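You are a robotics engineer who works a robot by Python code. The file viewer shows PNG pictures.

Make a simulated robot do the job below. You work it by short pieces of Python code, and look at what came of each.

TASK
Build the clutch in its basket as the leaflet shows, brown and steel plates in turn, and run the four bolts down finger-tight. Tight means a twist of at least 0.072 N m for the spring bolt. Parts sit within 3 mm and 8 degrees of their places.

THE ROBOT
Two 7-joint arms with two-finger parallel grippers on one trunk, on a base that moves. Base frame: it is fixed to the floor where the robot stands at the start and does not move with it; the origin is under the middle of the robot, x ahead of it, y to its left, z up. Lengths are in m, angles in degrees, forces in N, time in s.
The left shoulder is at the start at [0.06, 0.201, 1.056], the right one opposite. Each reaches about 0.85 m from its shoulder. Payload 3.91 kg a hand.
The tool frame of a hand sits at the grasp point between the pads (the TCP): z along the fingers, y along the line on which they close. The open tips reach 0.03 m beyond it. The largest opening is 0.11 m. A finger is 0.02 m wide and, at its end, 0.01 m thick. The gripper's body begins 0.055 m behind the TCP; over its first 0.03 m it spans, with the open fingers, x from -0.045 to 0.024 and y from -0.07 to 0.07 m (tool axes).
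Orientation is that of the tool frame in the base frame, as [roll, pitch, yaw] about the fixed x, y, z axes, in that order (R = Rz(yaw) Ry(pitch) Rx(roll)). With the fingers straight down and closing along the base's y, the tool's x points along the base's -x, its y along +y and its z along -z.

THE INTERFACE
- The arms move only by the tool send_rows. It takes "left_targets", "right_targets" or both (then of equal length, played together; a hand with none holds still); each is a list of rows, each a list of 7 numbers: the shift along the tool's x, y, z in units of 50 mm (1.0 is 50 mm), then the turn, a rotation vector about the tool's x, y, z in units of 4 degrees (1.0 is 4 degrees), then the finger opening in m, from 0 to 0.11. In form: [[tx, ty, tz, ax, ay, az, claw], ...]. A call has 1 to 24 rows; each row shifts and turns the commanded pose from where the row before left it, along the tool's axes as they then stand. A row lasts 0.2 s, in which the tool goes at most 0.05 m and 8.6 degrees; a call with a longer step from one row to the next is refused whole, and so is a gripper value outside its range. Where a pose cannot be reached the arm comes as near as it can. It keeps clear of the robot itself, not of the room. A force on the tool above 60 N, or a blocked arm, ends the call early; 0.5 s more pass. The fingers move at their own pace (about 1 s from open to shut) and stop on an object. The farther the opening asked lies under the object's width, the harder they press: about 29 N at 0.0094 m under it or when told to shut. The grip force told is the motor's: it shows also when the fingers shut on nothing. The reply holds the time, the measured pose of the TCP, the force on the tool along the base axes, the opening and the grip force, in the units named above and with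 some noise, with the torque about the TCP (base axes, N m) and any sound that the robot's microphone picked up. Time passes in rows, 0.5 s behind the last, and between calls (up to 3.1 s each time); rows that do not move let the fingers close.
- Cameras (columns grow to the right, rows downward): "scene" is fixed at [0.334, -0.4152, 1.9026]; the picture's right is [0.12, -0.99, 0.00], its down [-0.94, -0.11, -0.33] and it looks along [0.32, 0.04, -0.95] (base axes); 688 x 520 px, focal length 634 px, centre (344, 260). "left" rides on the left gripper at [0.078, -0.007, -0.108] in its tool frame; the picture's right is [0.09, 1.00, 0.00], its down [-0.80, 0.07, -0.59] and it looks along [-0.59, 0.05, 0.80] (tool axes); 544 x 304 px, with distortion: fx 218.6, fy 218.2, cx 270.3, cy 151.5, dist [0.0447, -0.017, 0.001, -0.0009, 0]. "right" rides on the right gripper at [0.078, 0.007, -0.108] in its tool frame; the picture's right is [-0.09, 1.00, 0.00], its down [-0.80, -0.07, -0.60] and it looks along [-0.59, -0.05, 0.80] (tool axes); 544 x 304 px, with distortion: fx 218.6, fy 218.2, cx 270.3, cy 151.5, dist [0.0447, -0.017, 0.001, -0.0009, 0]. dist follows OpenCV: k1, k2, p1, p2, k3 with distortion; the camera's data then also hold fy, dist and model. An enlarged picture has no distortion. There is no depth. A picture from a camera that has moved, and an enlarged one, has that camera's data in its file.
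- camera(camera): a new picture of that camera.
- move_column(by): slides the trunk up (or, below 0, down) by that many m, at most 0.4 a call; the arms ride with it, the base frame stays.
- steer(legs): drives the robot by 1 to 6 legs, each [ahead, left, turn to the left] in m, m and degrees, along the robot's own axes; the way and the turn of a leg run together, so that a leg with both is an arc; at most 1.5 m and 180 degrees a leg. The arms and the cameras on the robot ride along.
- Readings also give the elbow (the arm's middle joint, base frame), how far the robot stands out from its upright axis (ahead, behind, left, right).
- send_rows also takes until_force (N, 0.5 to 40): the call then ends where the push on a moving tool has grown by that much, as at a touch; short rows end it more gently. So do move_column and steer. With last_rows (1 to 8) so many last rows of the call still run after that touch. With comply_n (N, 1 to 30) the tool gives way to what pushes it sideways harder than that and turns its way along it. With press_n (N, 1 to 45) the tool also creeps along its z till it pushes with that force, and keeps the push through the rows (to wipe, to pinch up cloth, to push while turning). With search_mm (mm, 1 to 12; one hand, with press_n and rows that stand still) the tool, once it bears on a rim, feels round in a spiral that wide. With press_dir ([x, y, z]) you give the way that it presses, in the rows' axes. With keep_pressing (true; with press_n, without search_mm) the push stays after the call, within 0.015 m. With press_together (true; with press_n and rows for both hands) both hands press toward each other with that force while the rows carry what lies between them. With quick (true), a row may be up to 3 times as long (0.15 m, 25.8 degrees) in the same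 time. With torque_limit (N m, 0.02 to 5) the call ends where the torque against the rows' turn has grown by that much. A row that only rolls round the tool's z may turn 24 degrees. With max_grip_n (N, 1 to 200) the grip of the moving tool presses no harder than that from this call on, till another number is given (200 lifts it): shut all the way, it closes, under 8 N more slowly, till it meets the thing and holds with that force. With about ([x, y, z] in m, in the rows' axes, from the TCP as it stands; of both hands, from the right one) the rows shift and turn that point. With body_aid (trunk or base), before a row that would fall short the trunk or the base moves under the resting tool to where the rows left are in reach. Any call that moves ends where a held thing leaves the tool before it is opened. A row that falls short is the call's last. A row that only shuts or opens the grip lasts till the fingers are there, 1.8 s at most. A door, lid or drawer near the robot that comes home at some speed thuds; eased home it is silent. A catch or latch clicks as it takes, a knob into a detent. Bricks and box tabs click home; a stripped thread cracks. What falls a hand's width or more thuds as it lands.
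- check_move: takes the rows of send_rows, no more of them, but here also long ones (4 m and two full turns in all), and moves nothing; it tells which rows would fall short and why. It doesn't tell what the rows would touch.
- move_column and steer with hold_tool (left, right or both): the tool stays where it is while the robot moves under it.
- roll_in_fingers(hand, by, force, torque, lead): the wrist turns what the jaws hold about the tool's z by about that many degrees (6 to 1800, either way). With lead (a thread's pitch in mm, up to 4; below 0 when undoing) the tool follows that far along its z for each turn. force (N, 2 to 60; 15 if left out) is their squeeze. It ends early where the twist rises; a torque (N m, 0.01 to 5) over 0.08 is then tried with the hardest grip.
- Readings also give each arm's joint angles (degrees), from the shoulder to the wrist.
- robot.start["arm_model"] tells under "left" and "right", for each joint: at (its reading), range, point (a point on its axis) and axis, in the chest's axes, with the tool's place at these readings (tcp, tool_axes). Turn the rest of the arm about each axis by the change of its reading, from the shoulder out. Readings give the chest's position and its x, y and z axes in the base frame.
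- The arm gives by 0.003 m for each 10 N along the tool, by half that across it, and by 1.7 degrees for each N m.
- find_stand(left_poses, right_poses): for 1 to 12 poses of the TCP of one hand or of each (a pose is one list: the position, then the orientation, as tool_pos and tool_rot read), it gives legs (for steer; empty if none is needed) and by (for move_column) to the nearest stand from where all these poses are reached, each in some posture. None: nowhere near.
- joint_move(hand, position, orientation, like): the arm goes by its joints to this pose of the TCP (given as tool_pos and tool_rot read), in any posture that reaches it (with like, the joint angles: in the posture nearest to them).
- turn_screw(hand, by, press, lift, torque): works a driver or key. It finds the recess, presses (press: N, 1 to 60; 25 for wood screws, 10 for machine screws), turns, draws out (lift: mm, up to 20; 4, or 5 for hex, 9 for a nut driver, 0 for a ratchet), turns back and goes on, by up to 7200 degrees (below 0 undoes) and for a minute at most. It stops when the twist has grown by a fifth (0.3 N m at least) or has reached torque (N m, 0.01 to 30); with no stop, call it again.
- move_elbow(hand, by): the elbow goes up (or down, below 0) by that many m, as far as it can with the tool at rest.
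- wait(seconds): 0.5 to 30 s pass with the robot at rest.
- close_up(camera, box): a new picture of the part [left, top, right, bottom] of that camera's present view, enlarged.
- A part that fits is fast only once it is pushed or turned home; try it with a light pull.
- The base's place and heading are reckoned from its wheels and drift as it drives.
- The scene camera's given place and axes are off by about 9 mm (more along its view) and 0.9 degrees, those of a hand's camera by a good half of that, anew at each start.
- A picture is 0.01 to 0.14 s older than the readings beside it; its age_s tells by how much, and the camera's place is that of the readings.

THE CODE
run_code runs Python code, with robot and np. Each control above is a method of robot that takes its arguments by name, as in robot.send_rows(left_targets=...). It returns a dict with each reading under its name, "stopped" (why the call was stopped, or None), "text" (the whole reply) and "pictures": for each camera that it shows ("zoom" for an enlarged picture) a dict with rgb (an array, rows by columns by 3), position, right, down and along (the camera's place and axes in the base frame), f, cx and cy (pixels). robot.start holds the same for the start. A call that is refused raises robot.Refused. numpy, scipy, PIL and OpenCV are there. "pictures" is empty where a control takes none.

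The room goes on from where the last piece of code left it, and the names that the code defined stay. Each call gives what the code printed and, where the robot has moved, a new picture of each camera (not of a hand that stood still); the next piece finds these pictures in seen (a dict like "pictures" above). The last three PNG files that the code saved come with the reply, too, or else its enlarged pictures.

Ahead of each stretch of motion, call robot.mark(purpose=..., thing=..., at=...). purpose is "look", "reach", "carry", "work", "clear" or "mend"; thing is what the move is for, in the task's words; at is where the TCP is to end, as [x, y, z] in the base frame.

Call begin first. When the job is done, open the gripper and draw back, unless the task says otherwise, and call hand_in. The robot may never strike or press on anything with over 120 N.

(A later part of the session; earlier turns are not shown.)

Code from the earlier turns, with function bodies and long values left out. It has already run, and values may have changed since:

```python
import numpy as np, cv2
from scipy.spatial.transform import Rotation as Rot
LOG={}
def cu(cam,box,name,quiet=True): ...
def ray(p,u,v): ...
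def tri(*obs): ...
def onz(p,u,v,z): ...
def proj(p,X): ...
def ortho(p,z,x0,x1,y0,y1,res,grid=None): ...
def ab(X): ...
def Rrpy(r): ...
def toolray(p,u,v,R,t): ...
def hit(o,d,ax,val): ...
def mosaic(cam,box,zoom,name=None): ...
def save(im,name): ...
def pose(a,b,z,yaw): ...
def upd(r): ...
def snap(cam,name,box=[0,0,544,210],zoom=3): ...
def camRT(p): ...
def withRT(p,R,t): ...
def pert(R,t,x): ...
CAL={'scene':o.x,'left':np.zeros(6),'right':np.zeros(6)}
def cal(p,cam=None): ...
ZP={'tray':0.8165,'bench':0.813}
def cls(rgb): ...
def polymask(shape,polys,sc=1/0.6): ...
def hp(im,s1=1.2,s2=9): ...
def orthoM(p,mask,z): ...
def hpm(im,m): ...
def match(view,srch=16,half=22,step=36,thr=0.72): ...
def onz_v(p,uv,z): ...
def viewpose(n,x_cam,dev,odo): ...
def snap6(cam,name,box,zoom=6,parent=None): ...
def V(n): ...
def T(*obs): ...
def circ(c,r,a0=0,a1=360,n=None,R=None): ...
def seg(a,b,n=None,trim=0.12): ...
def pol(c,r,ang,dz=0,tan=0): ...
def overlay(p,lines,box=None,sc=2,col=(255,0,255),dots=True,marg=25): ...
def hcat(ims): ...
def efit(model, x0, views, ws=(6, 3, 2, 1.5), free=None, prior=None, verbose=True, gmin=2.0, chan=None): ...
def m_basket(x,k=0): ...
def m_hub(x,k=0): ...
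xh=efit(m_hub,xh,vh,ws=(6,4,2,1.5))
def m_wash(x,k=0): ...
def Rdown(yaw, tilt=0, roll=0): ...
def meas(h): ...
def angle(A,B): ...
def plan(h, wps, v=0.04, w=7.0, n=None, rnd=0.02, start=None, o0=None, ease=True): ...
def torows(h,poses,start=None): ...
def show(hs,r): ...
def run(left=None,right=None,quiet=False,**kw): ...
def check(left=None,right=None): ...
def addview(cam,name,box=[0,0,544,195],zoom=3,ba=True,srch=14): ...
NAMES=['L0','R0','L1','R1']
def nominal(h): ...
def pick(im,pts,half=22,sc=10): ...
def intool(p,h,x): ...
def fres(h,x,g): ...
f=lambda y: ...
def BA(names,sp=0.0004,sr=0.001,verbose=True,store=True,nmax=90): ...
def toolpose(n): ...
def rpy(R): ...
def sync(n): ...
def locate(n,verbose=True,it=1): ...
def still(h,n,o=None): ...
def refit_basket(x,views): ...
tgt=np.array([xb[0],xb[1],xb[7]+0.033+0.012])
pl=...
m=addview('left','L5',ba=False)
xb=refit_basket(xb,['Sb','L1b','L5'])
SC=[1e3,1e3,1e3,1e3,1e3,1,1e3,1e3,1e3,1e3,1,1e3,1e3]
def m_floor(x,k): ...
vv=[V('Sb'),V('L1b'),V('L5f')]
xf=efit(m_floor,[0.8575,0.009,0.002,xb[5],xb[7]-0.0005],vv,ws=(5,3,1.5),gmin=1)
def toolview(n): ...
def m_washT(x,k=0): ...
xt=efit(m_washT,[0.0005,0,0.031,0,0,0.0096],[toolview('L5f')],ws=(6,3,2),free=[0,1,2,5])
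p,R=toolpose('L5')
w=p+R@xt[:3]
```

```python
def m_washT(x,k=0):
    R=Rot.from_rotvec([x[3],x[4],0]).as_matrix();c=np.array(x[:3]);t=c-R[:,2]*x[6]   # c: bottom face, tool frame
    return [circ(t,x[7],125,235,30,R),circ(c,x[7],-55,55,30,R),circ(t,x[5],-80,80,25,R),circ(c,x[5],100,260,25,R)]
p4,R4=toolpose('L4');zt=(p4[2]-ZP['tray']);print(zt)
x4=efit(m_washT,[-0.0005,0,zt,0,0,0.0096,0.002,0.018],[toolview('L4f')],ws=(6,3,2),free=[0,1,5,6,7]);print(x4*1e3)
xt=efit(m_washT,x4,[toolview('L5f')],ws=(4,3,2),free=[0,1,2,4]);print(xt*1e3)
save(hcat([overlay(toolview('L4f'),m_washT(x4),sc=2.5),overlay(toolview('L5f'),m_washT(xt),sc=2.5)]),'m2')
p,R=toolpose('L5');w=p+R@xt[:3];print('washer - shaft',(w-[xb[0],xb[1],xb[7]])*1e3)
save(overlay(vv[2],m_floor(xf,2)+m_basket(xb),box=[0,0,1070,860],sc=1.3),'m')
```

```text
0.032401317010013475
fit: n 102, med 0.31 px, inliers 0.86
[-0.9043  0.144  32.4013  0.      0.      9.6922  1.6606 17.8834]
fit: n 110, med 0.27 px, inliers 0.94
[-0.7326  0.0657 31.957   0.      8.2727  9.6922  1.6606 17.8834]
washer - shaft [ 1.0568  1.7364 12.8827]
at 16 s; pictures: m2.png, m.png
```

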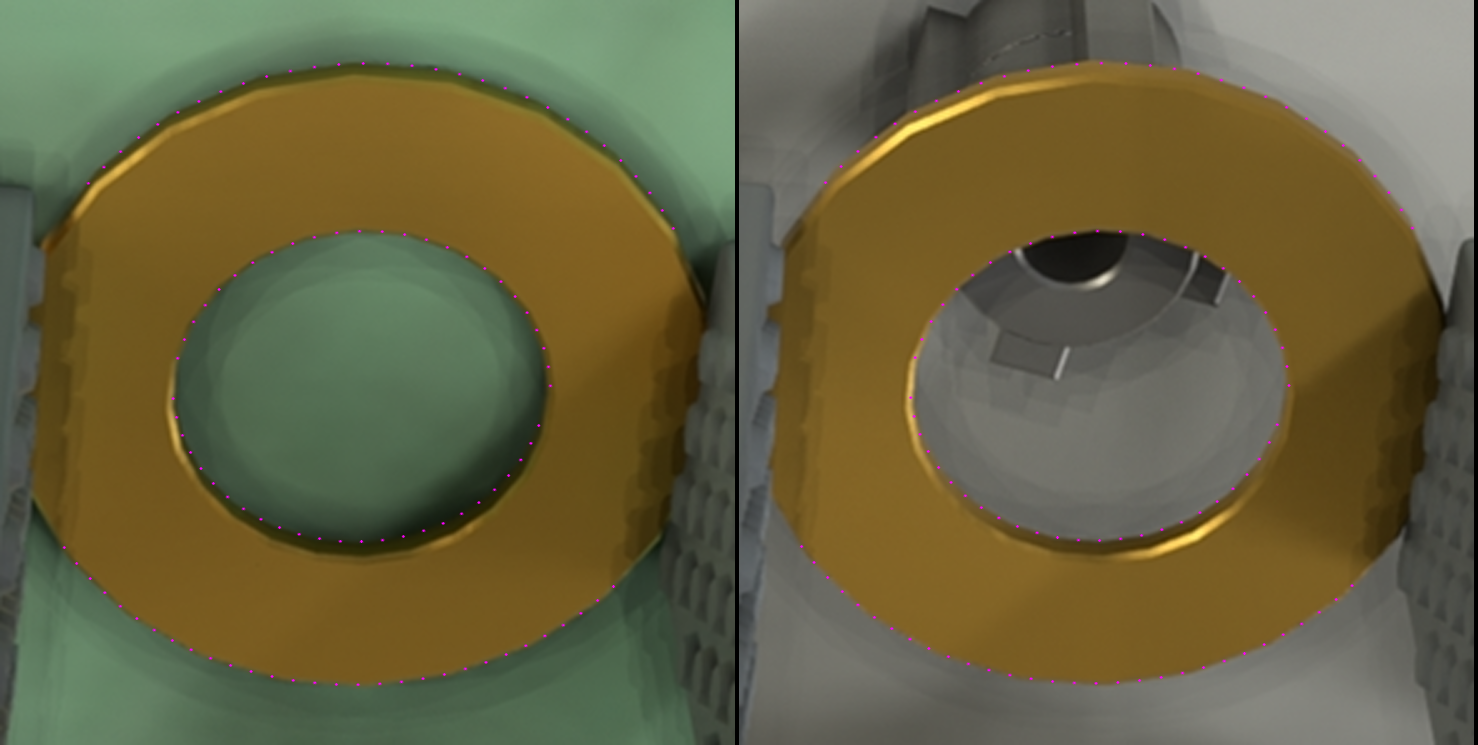

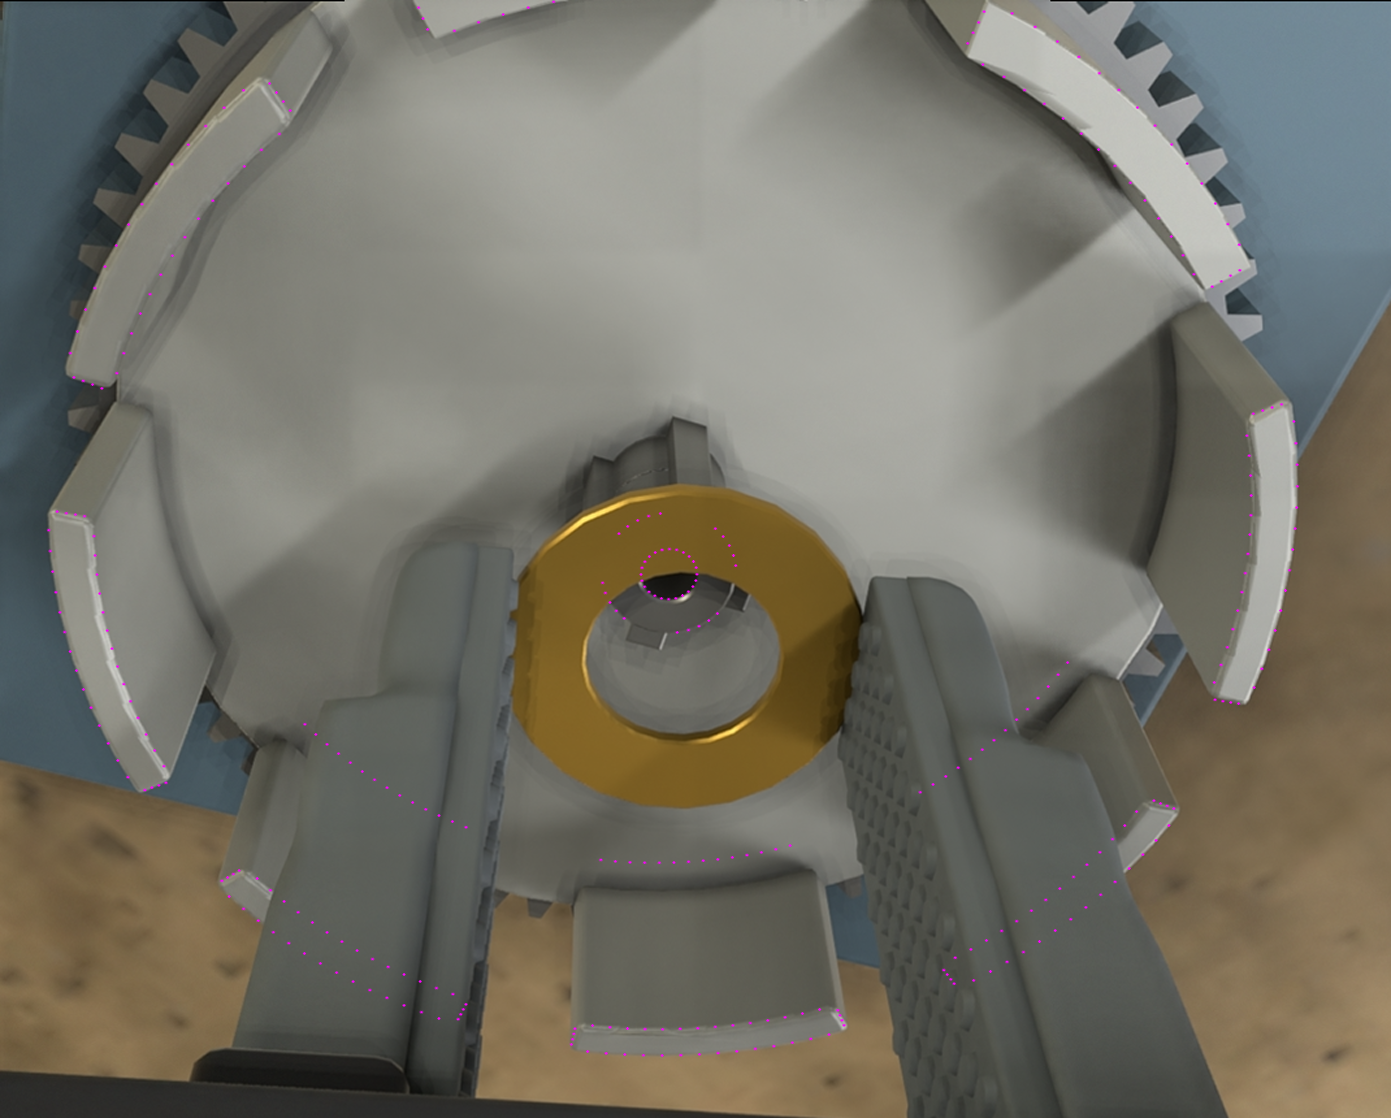

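```python
xf=efit(m_floor,[0.8625,0.009,0.002,xb[5],xb[7]-0.0005],vv,ws=(5,3,1.5),gmin=1);print(xf)
ZF=xf[0]
WT=np.array([-0.0008,0.0001,0.0322])
sync('L5');R=Rdown(205)
tgt=np.array([xb[0],xb[1],xb[7]+0.002])-R@WT
r=run(left=plan('left',[(tgt+[0,0,0.005],R,None),(tgt,R,None)],v=0.005))
def look(h,name,box=[60,0,480,180],verbose=True):
    addview(h,name,box=box,ba=False,srch=8);return locate(name,verbose)
p,R=look('left','L6');print('washer - shaft',(p+R@WT-[xb[0],xb[1],xb[7]])*1e3)
snap6('left','L6f',[232,100,323,151],parent='L6');save(cv2.resize(LOG['L6f']['rgb'],None,fx=2,fy=2,interpolation=cv2.INTER_CUBIC),'m')
```

```text
fit: n 174, med 0.36 px, inliers 0.83
[   0.8639    0.0088    0.002  -168.547     0.8823]
t 17.2 stopped: None {"left joints allow a turn about the tool's z of": [270.0, -160.0]}
  left pos [0.7355, -0.1308, 0.9169] rot [-180.0, 0.1, -155.3] F [0.1, -0.8, -0.3] T [-0.01, -0.01, -0.03] open 0.0325 grip 14.1 
    q [-25.2, 44.6, -18.2, 89.7, -9.0, 51.6, 61.4] elbow [0.5382, 0.0159, 1.3161] err [-0.3 -0.2  0. ] chest z 1.0556
L6 n 87 dev [-0.31  0.77  0.07  1.52  1.18  0.19] sd [0.08 0.09 0.04 0.38 0.5  0.21] tool [ 735.52 -131.21  916.72] [ 179.97    0.09 -155.1 ]
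washer - shaft [-0.2056 -0.5876  1.8656]
at 17 s; pictures: scene, left, m.png
```

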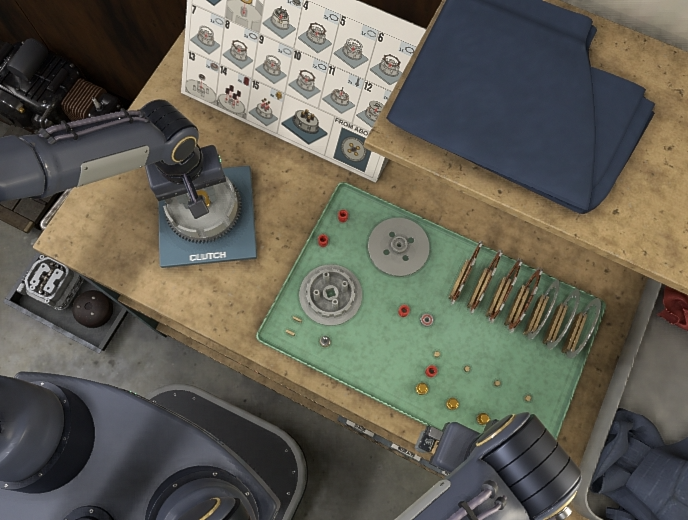

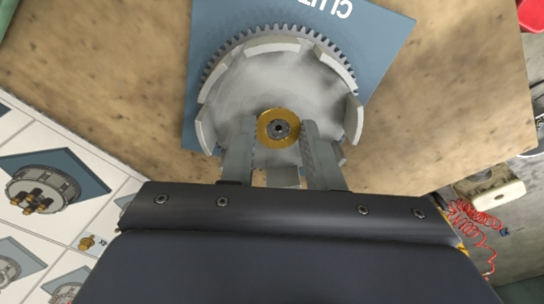

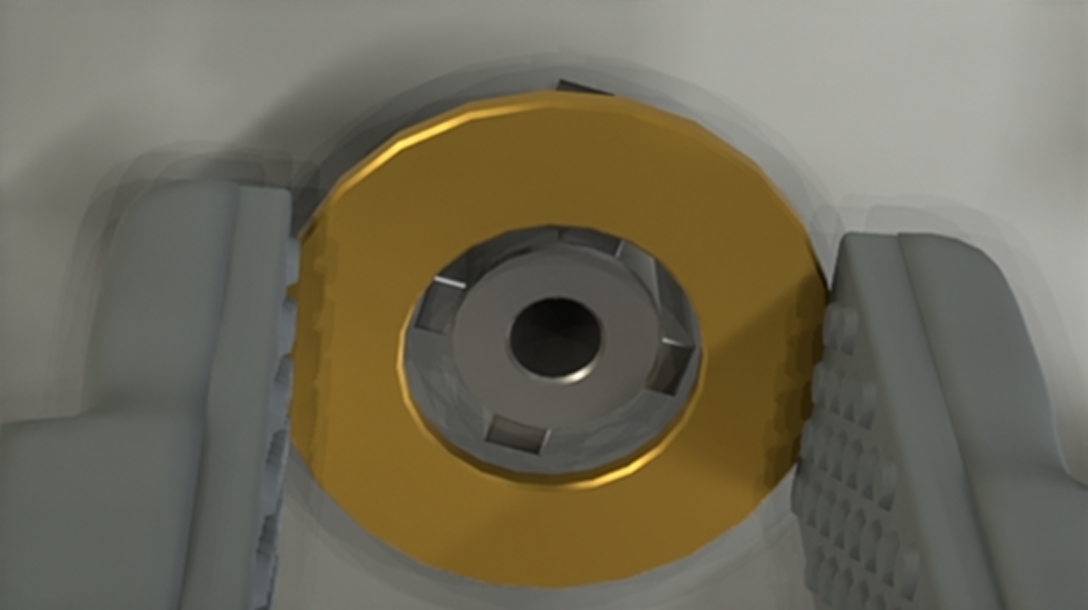

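```python
p,R0=sync('L6');R=Rdown(205)
t1=np.array([xb[0],xb[1],xb[7]+0.0008])-R@WT;t2=np.array([xb[0],xb[1],ZF-0.001])-R@WT
pl=plan('left',[(t1,R,None)],n=1)
pl+=plan('left',[(t1-[0,0,0.004],R,None)],n=3,ease=False,start=pl[-1][:2])
pl+=plan('left',[(t2+[0,0,0.003],R,None)],n=4,ease=False,start=pl[-1][:2])
pl+=plan('left',[(t2,R,None)],n=3,ease=False,start=pl[-1][:2])
r=run(left=pl,until_force=2.5)
p,R=look('left','L7');print('washer - floor centre',(p+R@WT-[xb[0],xb[1],ZF])*1e3)
snap6('left','L7f',[232,100,323,151],parent='L7');save(cv2.resize(LOG['L7f']['rgb'],None,fx=2,fy=2,interpolation=cv2.INTER_CUBIC),'m')
```

```text
t 19.6 stopped: None {"left joints allow a turn about the tool's z of": [270.0, -160.0]}
  left pos [0.7368, -0.1321, 0.8975] rot [-180.0, 0.1, -155.3] F [0.0, -0.3, -0.4] T [-0.01, 0.04, 0.0] open 0.0325 grip 14.2 
    q [-24.3, 46.8, -18.1, 90.3, -8.9, 48.5, 61.3] elbow [0.5455, 0.009, 1.3069] err [ 1.  -1.5  2.4] chest z 1.0556
L7 n 60 dev [-0.93  0.99  0.25  0.01 -0.91 -0.07] sd [0.1  0.12 0.06 0.55 0.69 0.3 ] tool [ 735.73 -131.04  895.5 ] [ 179.98    0.14 -155.1 ]
washer - floor centre [ 0.0232 -0.4185 -0.5884]
at 20 s; pictures: scene, left, m.png
```

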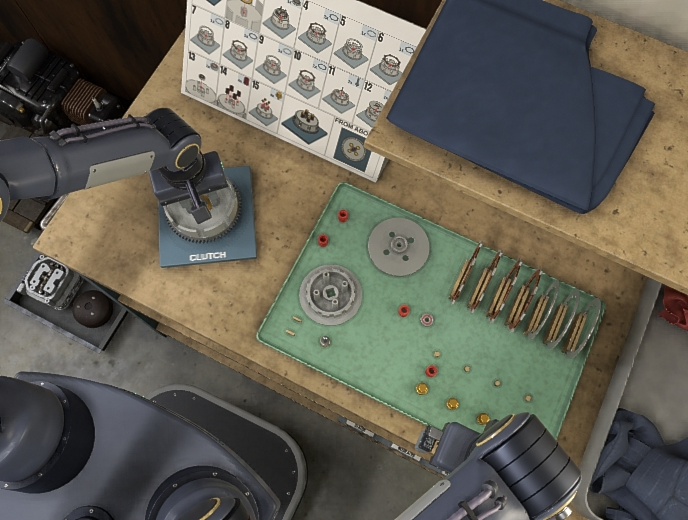

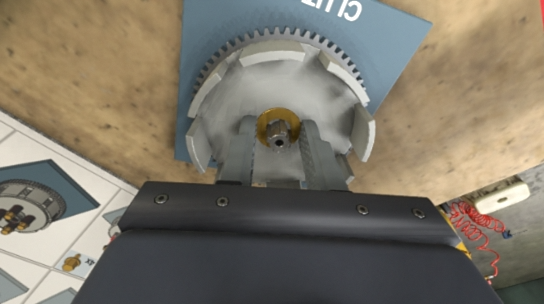

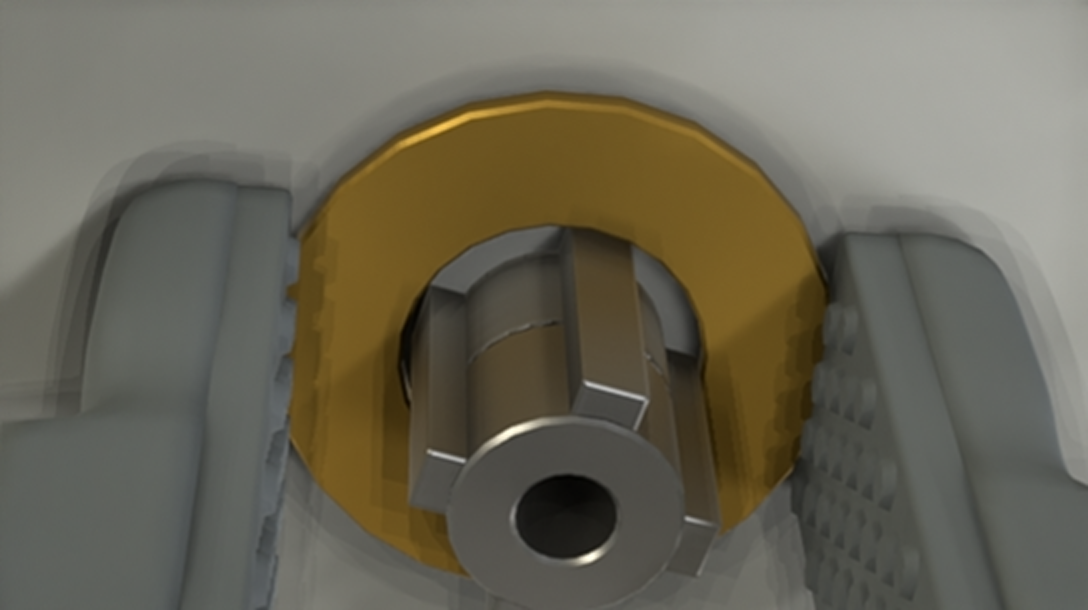

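```python
def refit_hub(x,views):
    x=x.copy();X=np.mean([T(('Sh',*s),('L1h',l[0]/1.5,l[1]/1.5))[0] for s,l in [((306.5,507),(443,802)),((417.5,561),(226,780)),((359.5,669),(197,560)),((247.5,613),(429,586))]],0)
    d=X-[x[0],x[1],x[7]]+[0.0002,-0.0003,-0.0009];x[:2]+=d[:2];x[[2,4,7,12]]+=d[2]
    return efit(m_hub,x,[V(n) for n in views],ws=(4,2,1.5))
xh=refit_hub(xh,['Sh','L1h']);SH=np.r_[[1e3]*11,1,1e3,1e3];print(xh*SH,ZP)
p,R=sync('L7')
TIPC=0.0324
robot.mark(purpose='clear',thing='washer',at=list(p+[0,0,0.06]))
yawH=xh[11]+150
tgt=np.array([xh[0],xh[1],xh[7]+TIPC+0.004])
pl=still('left',3,0.044)
pl+=plan('left',[(p+[0,0,0.055],None,0.046)],o0=0.044,v=0.03,n=3,ease=False)
r=run(left=pl,quiet=True)
robot.mark(purpose='reach',thing='hub',at=[xh[0],xh[1],ZP['tray']+0.009+TIPC])
pl=plan('left',[(tgt+[0.01,0.02,0.04],Rdown(yawH),0.10),(tgt,None,None)],v=0.04,rnd=0.025)
r=run(left=pl)
m=addview('left','L8');p,R=locate('L8')
save(m,'m');sb2=cu('scene',[145,160,260,247],'sb2')
```

```text
fit: n 1049, med 0.24 px, inliers 0.92
[ 611.1005 -372.8141  824.3602   55.0203  842.9747   36.0908   39.9438  866.5757   25.0623    4.9239    2.8015   24.2442  836.4932   13.4089] {'tray': 0.8208418373824934, 'bench': 0.8168387698144775}
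t 24.7 stopped: None {"left joints allow a turn about the tool's z of": [260.0, -140.0]}
  left pos [0.614, -0.3728, 0.9048] rot [179.8, -0.2, 174.4] F [0.0, 0.6, 0.9] T [0.04, 0.03, -0.01] open 0.1001 grip 0.0 
    q [-43.9, 66.2, -6.8, 66.0, -10.0, 61.5, 59.8] elbow [0.5004, -0.1205, 1.2587] err [2.9 0.  1.8] chest z 1.0556
L8 n 66 dev [ 0.14  0.1   0.22 -0.38 -0.17 -0.41] sd [0.08 0.1  0.04 0.38 0.63 0.24] tool [ 612.86 -372.9   902.04] [179.97  -0.2  174.47]
at 25 s; pictures: scene, left, m.png, sb2.png
```

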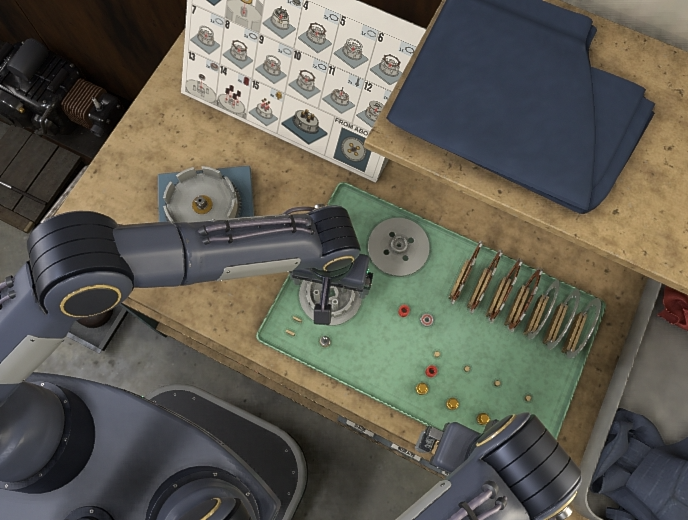

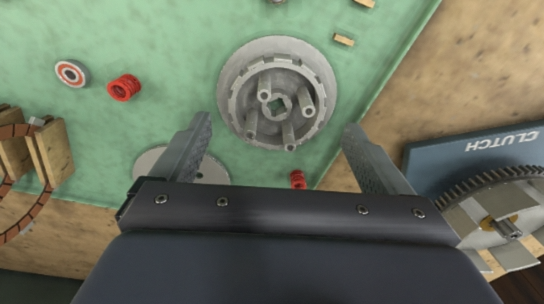

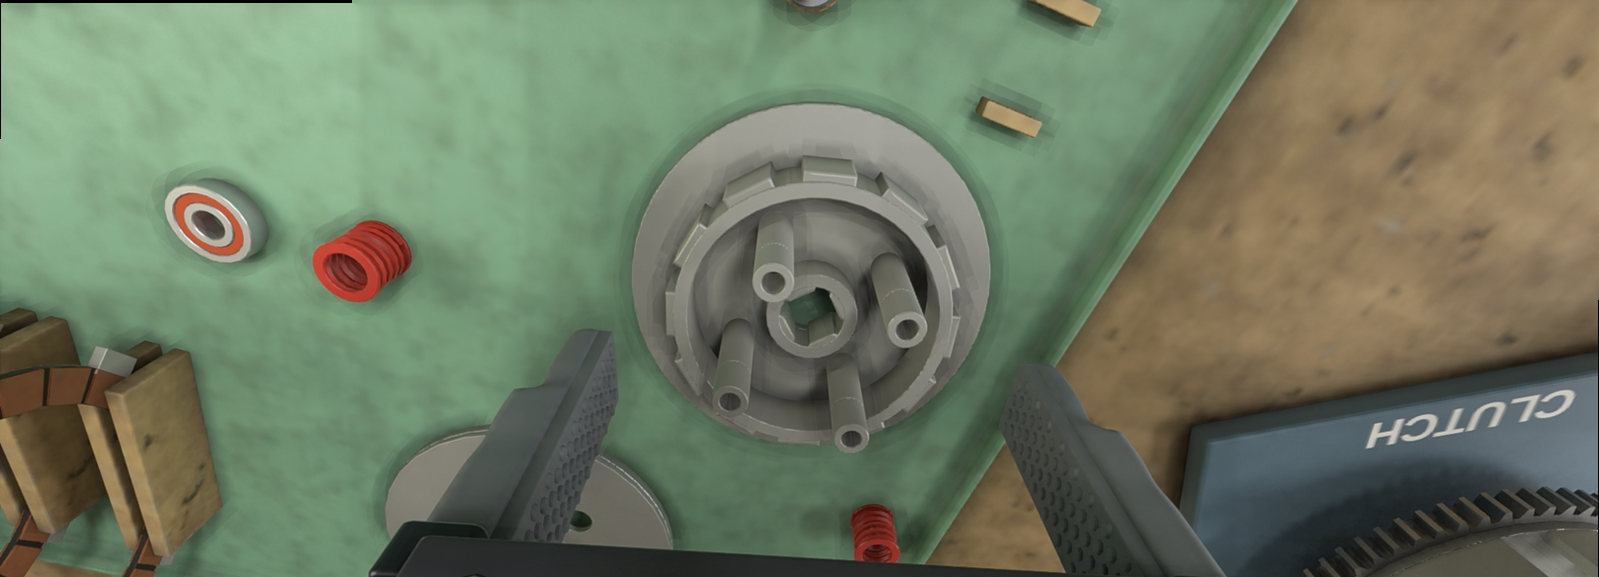

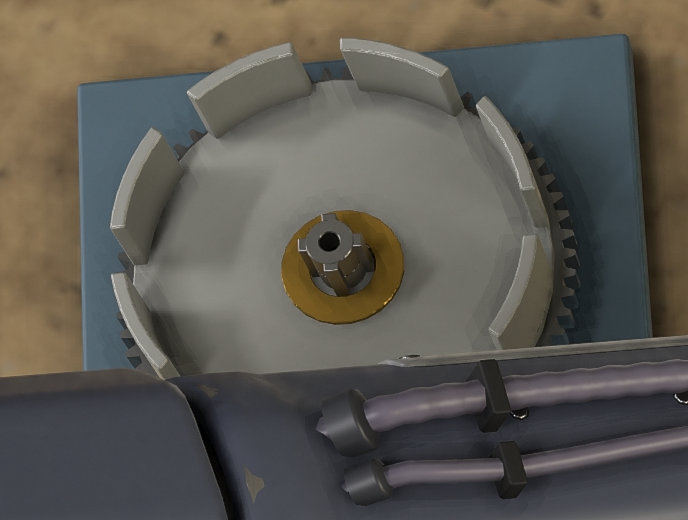

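```python
snap6('left','L8f',[208,30,345,155],parent='L8')
xh=efit(m_hub,xh,[V('Sh'),V('L1h'),V('L8f')],ws=(3,2,1.5));print(xh*SH)
def rect(p,c,z,half,res):
    return ortho(p,z,c[0]-half,c[0]+half,c[1]-half,c[1]+half,res)
def m_spl(x,k=0):
    z,r,hw=x;c=[xh[0],xh[1],z];L=[]
    for i in range(12):
        a=xh[11]+30*i;L.append(seg(pol(c,r,a,tan=-hw),pol(c,r,a,tan=hw),10))
        for s in(1,-1):L.append(seg(pol(c,0.0395,a,tan=s*hw),pol(c,r,a,tan=s*hw),3,0.3))
    return L
xs_=efit(m_spl,[xh[4]-0.0005,0.0423,0.0068],[V('Sh'),V('L1h'),V('L8f')],ws=(3,2,1.5));print(xs_*1e3)
save(overlay(V('L8f'),m_hub(xh)+m_spl(xs_),sc=2),'m')
im=rect(V('L8f'),xh,xh[12],0.016,0.00005);im2=rect(V('L6f'),xb,xb[7]-0.001,0.016,0.00005);im3=rect(V('L7f'),xb,xb[7]-0.001,0.016,0.00005)
for I,a0 in((im,xh[11]+45),(im2,xb[5]),(im3,xb[5])):
    for k in range(4):
        a=np.radians(a0+90*k)
        for tn in(-2,2):
            f=lambda r:(int(320-20*(r*np.sin(a)+tn*np.cos(a))),int(320-20*(r*np.cos(a)-tn*np.sin(a))))
            cv2.line(I,f(6),f(12),(255,0,255),1)
    for rr in(7,9): cv2.circle(I,(320,320),rr*20,(0,255,255),1)
save(hcat([im,im2,im3]),'m2')
```

```text
fit: n 1529, med 0.26 px, inliers 0.91
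[ 611.0831 -372.8106  824.5288   55.0574  843.0817   36.0942   40.0124  866.6709   25.0759    4.928     2.8048   24.245   836.5665   13.4222]
fit: n 486, med 0.44 px, inliers 0.77
[842.3667  42.0715   6.8121]
at 25 s; pictures: m.png, m2.png
```

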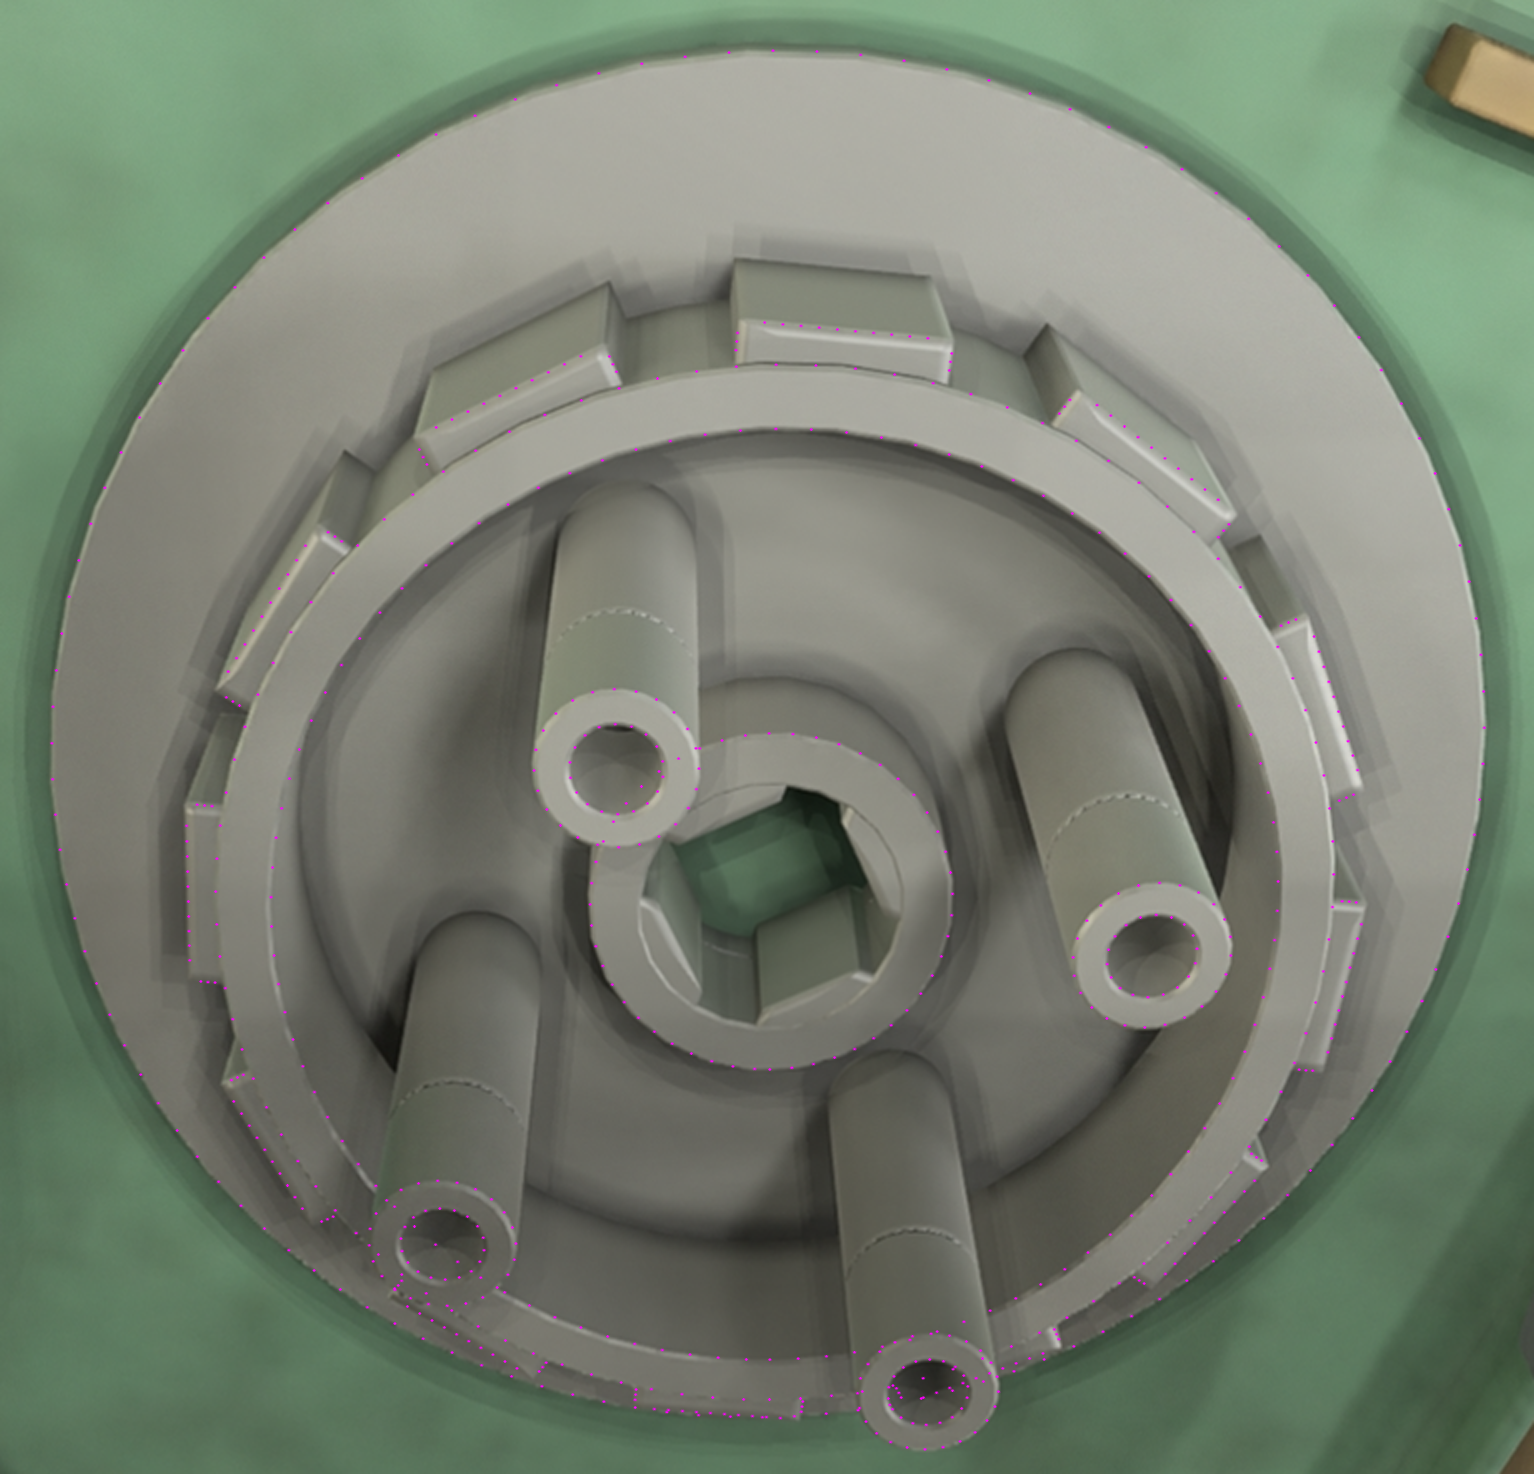

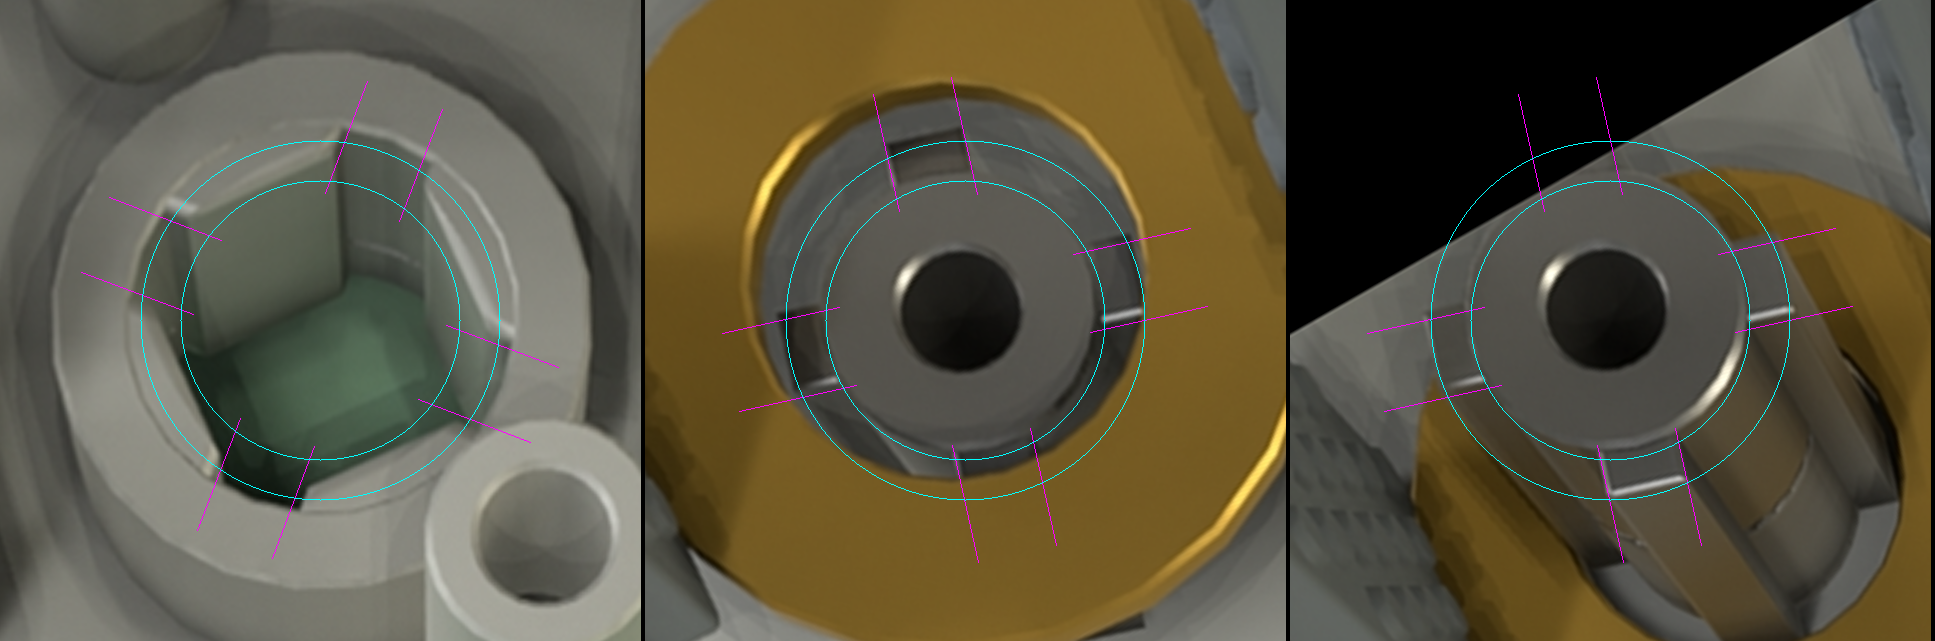

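```python
sync('L8')
tgt=np.array([xh[0],xh[1],ZP['tray']+0.009+TIPC]);Rg=Rdown(xh[11]+150)
pl=plan('left',[(tgt+[0,0,0.02],Rg,0.096),(tgt,None,0.093)],v=0.02)
pl+=[(tgt,Rg,0.07)]*3
r=run(left=pl,max_grip_n=30)
p,R=look('left','L9',box=[0,0,544,180])
snap6('left','L9f',[180,35,375,190],parent='L9')
xh2=efit(m_hub,xh,[V('L9f')],ws=(5,3,2),free=[0,1,11]);print((xh2-xh)*SH)
save(overlay(V('L9f'),m_hub(xh2),box=[0,0,1160,920],sc=1.2),'m')
```

```text
t 26.9 stopped: None {'left_mean force': [0.21, -0.29, 0.26], 'right_mean force': [-0.05, 0.09, 0.22], "left joints allow a turn about the tool's z of": [260.0, -140.0]}
  left pos [0.6128, -0.3738, 0.864] rot [-179.7, -0.2, 174.4] F [1.1, 0.0, -0.1] T [0.1, -0.04, 0.03] open 0.0836 grip 28.7 
    q [-43.0, 69.6, -7.0, 67.1, -10.1, 56.7, 60.0] elbow [0.5068, -0.1319, 1.2407] err [ 1.7 -1.   1.8] chest z 1.0556
L9 n 137 dev [-0.19 -0.12  0.21  0.28 -0.44  1.35] sd [0.05 0.06 0.03 0.26 0.62 0.17] tool [ 611.8  -373.58  863.6 ] [-179.72   -0.27  174.5 ]
fit: n 431, med 0.36 px, inliers 0.85
[-0.0337 -0.7304  0.      0.      0.      0.      0.      0.      0.      0.      0.      0.0476  0.      0.    ]
at 27 s; pictures: scene, left, m.png
```

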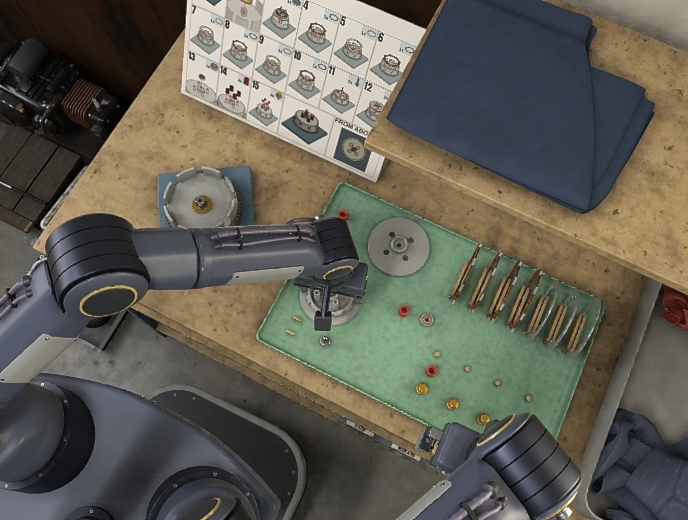

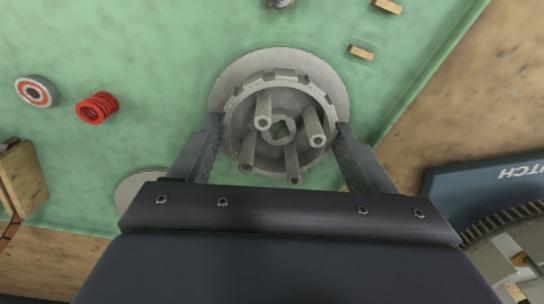

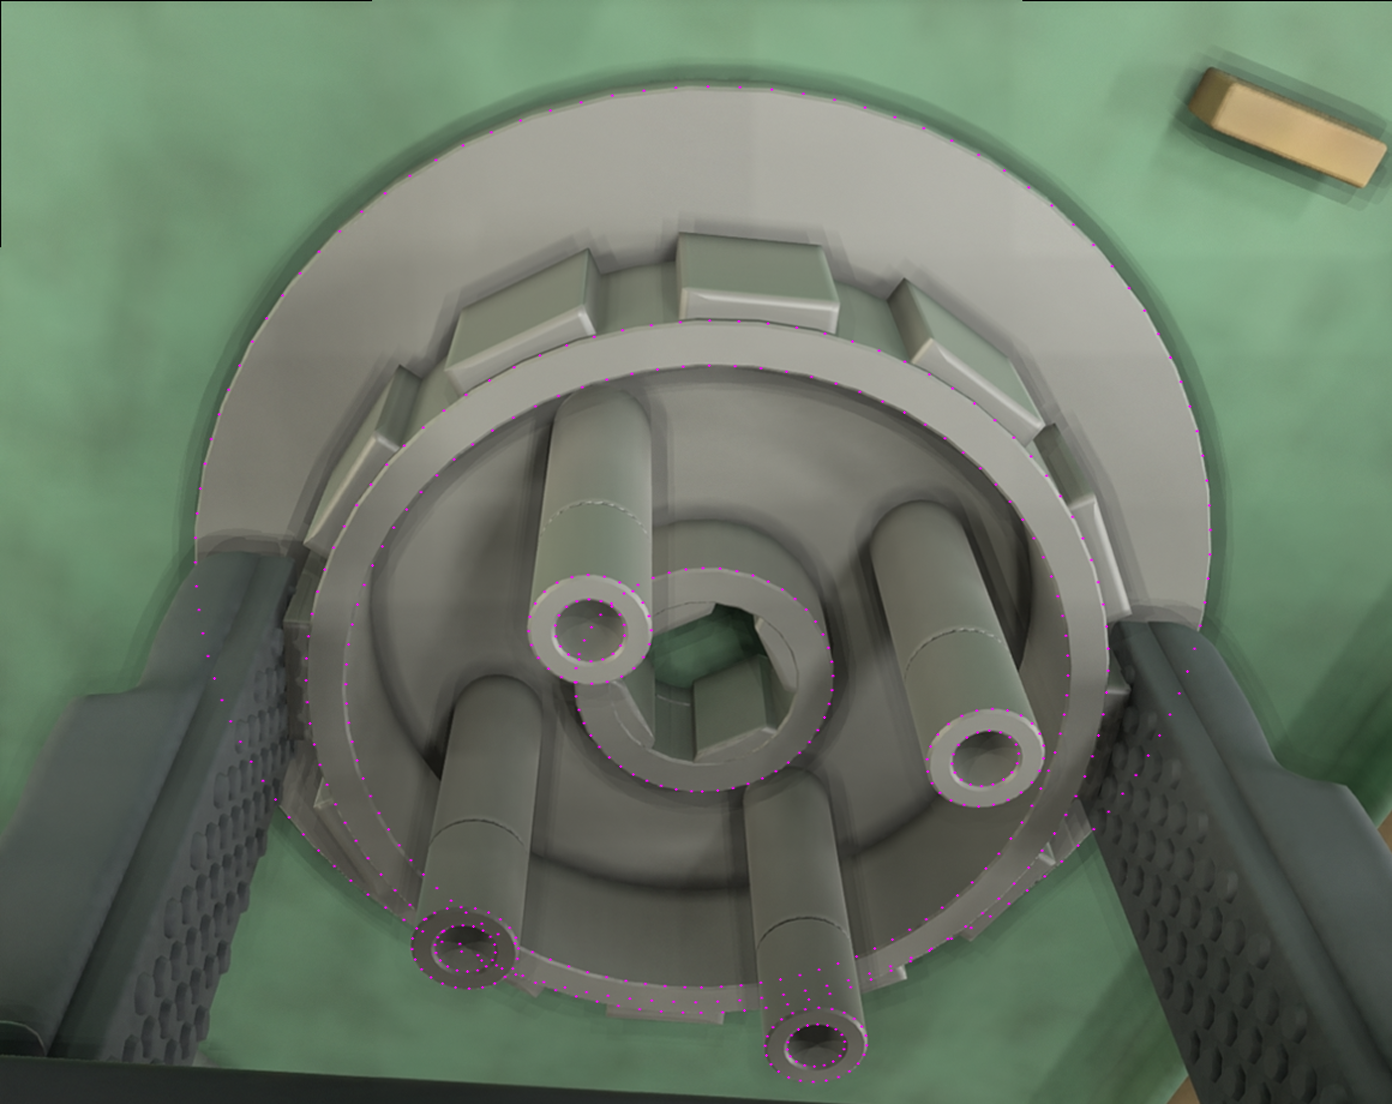

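```python
def Rz(a): return Rot.from_euler('z',a,degrees=True).as_matrix()
zt=ZP['tray']
HUBL=m_hub([0,0,xh[2]-zt,xh[3],xh[4]-zt,xh[5],xh[6],xh[7]-zt,xh[8],xh[9],xh[10],0,xh[12]-zt,xh[13]])
def place(lines,p,R): return [p+L@R.T for L in lines]
def fit6(lines,p0,R0,views,ws=(5,3,2),free=range(6),per=None,**kw):
    f=lambda x,k=0:place(lines if per is None else per[k],p0+x[:3],Rot.from_rotvec(x[3:]).as_matrix()@R0)
    x=efit(f,np.zeros(6),views,ws=ws,free=free,**kw);return p0+x[:3],Rot.from_rotvec(x[3:]).as_matrix()@R0
p,R=sync('L9')
HP,HR=np.array([xh2[0],xh2[1],zt]),Rz(xh2[11])
hp_t,hR_t=R.T@(HP-p),R.T@HR
print(hp_t*1e3)
ANG=xb[5]+180   # slot and key direction
def tool_for(obj_p,obj_R,p_t,R_t):
    R=obj_R@R_t.T;return obj_p-R@p_t,R
tp,tR=tool_for(np.array([xb[0],xb[1],xb[2]+0.004]),Rz(ANG+45),hp_t,hR_t);print(tp,rpy(tR))
pl=plan('left',[(p+[0,0,0.085],None,None),(tp+[-0.02,-0.04,0.022],tR,None),(tp+[0,0,0.018],None,None),(tp,None,None)],v=0.032,rnd=0.025)
print(np.array([q[0] for q in pl])[:,2]-hp_t[2])
robot.mark(purpose='carry',thing='hub',at=list(tp-[0,0,0.03]))
r=run(left=pl)
p,R=look('left','L10',box=[0,0,544,180])
snap6('left','L10f',[165,15,390,190],parent='L10')
hp_,hR_=fit6(HUBL,p+R@hp_t,R@hR_t,[V('L10f')])
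print('hub - axis',(hp_-[xb[0],xb[1],xb[7]])*1e3,rpy(hR_),'want',ANG+45,'slip',(R.T@(hp_-p)-hp_t)*1e3)
save(overlay(V('L10f'),place(HUBL,hp_,hR_)+m_basket(xb)[:32],box=[0,0,1340,1040],sc=1.1),'m')
```

```text
[ 0.5557  0.1791 42.7591]
[ 0.7371 -0.1298  0.9373] [-179.7175   -0.268  -152.1763]
[0.8321 0.8575 0.8885 0.9064 0.9079 0.9094 0.9108 0.9123 0.9137 0.9152 0.916  0.9136 0.9024 0.8946]
t 30.1 stopped: None {"left joints allow a turn about the tool's z of": [270.0, -160.0]}
  left pos [0.7375, -0.1309, 0.9381] rot [-179.8, -0.1, -152.6] F [0.8, -0.7, -2.6] T [-0.04, 0.03, -0.04] open 0.0836 grip 28.8 
    q [-25.8, 42.4, -18.3, 88.7, -8.8, 54.5, 63.5] elbow [0.5327, 0.0225, 1.3241] err [ 0.4 -1.1  0.8] chest z 1.0559
L10 n 101 dev [-0.34 -0.18 -0.19  0.45 -0.87 -1.2 ] sd [0.1  0.08 0.04 0.32 0.52 0.16] tool [ 737.4  -129.25  938.19] [-179.75   -0.1  -152.53]
fit: n 449, med 0.39 px, inliers 0.82
hub - axis [ 0.3437  0.5971 12.7997] [-0.0464 -0.1234 57.2637] want 57.61797559182125 slip [ 0.0468  0.0112 -0.0271]
at 30 s; pictures: scene, left, m.png
```

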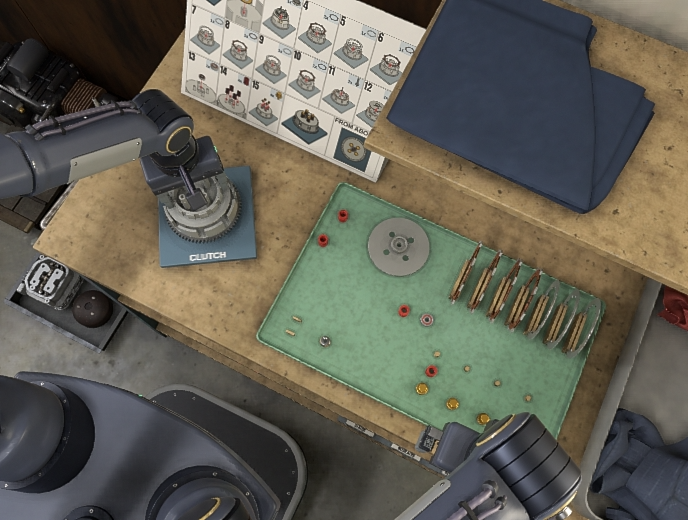

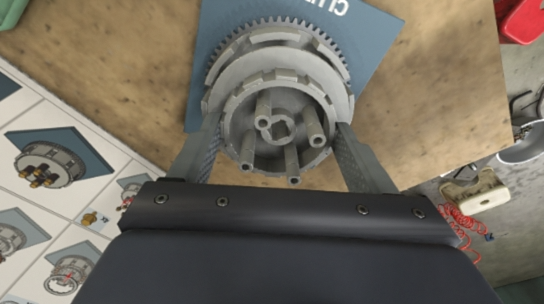

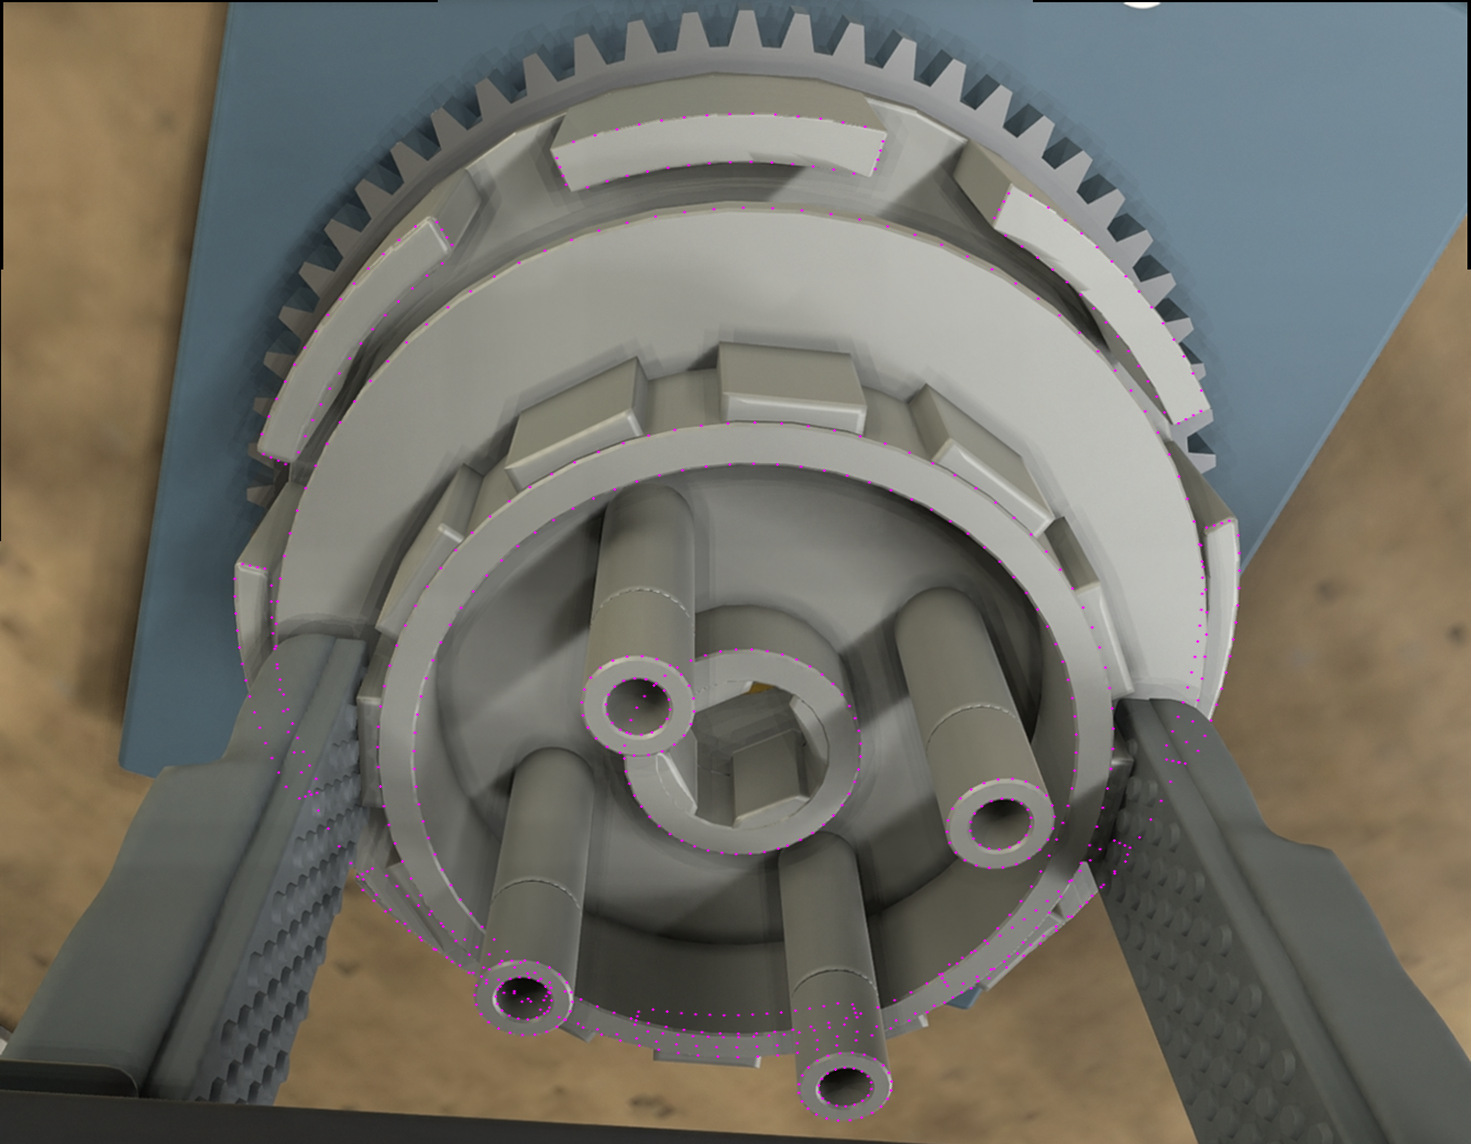

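```python
p,R=sync('L10');hp_t,hR_t=R.T@(hp_-p),R.T@hR_
tp,tR=tool_for(np.array([xb[0],xb[1],xb[7]+0.001]),Rz(ANG+45),hp_t,hR_t)
r=run(left=plan('left',[(tp+[0,0,0.006],tR,None),(tp,tR,None)],v=0.005))
p,R=look('left','L11',box=[0,0,544,180])
print('hub - axis',(p+R@hp_t-[xb[0],xb[1],xb[7]])*1e3,rpy(R@hR_t))
```

```text
t 31.4 stopped: None {"left joints allow a turn about the tool's z of": [270.0, -160.0]}
  left pos [0.7373, -0.1307, 0.9282] rot [-179.8, -0.1, -152.1] F [0.2, 0.0, -1.9] T [-0.04, 0.0, 0.0] open 0.0836 grip 29.0 
    q [-25.4, 43.6, -18.4, 89.1, -8.6, 53.0, 63.9] elbow [0.5341, 0.0174, 1.3216] err [ 0.2 -0.9  1.8] chest z 1.0559
L11 n 97 dev [-1.49  0.24  0.12  0.18 -0.41  0.81] sd [0.1  0.08 0.04 0.31 0.53 0.17] tool [ 737.6  -129.48  926.78] [-179.85   -0.15 -152.02]
hub - axis [0.4776 0.4073 1.3876] [ 0.0641 -0.138  57.772 ]
at 31 s; pictures: scene, left, 321_zoom.png, 322_zoom.png, 323_zoom.png
```

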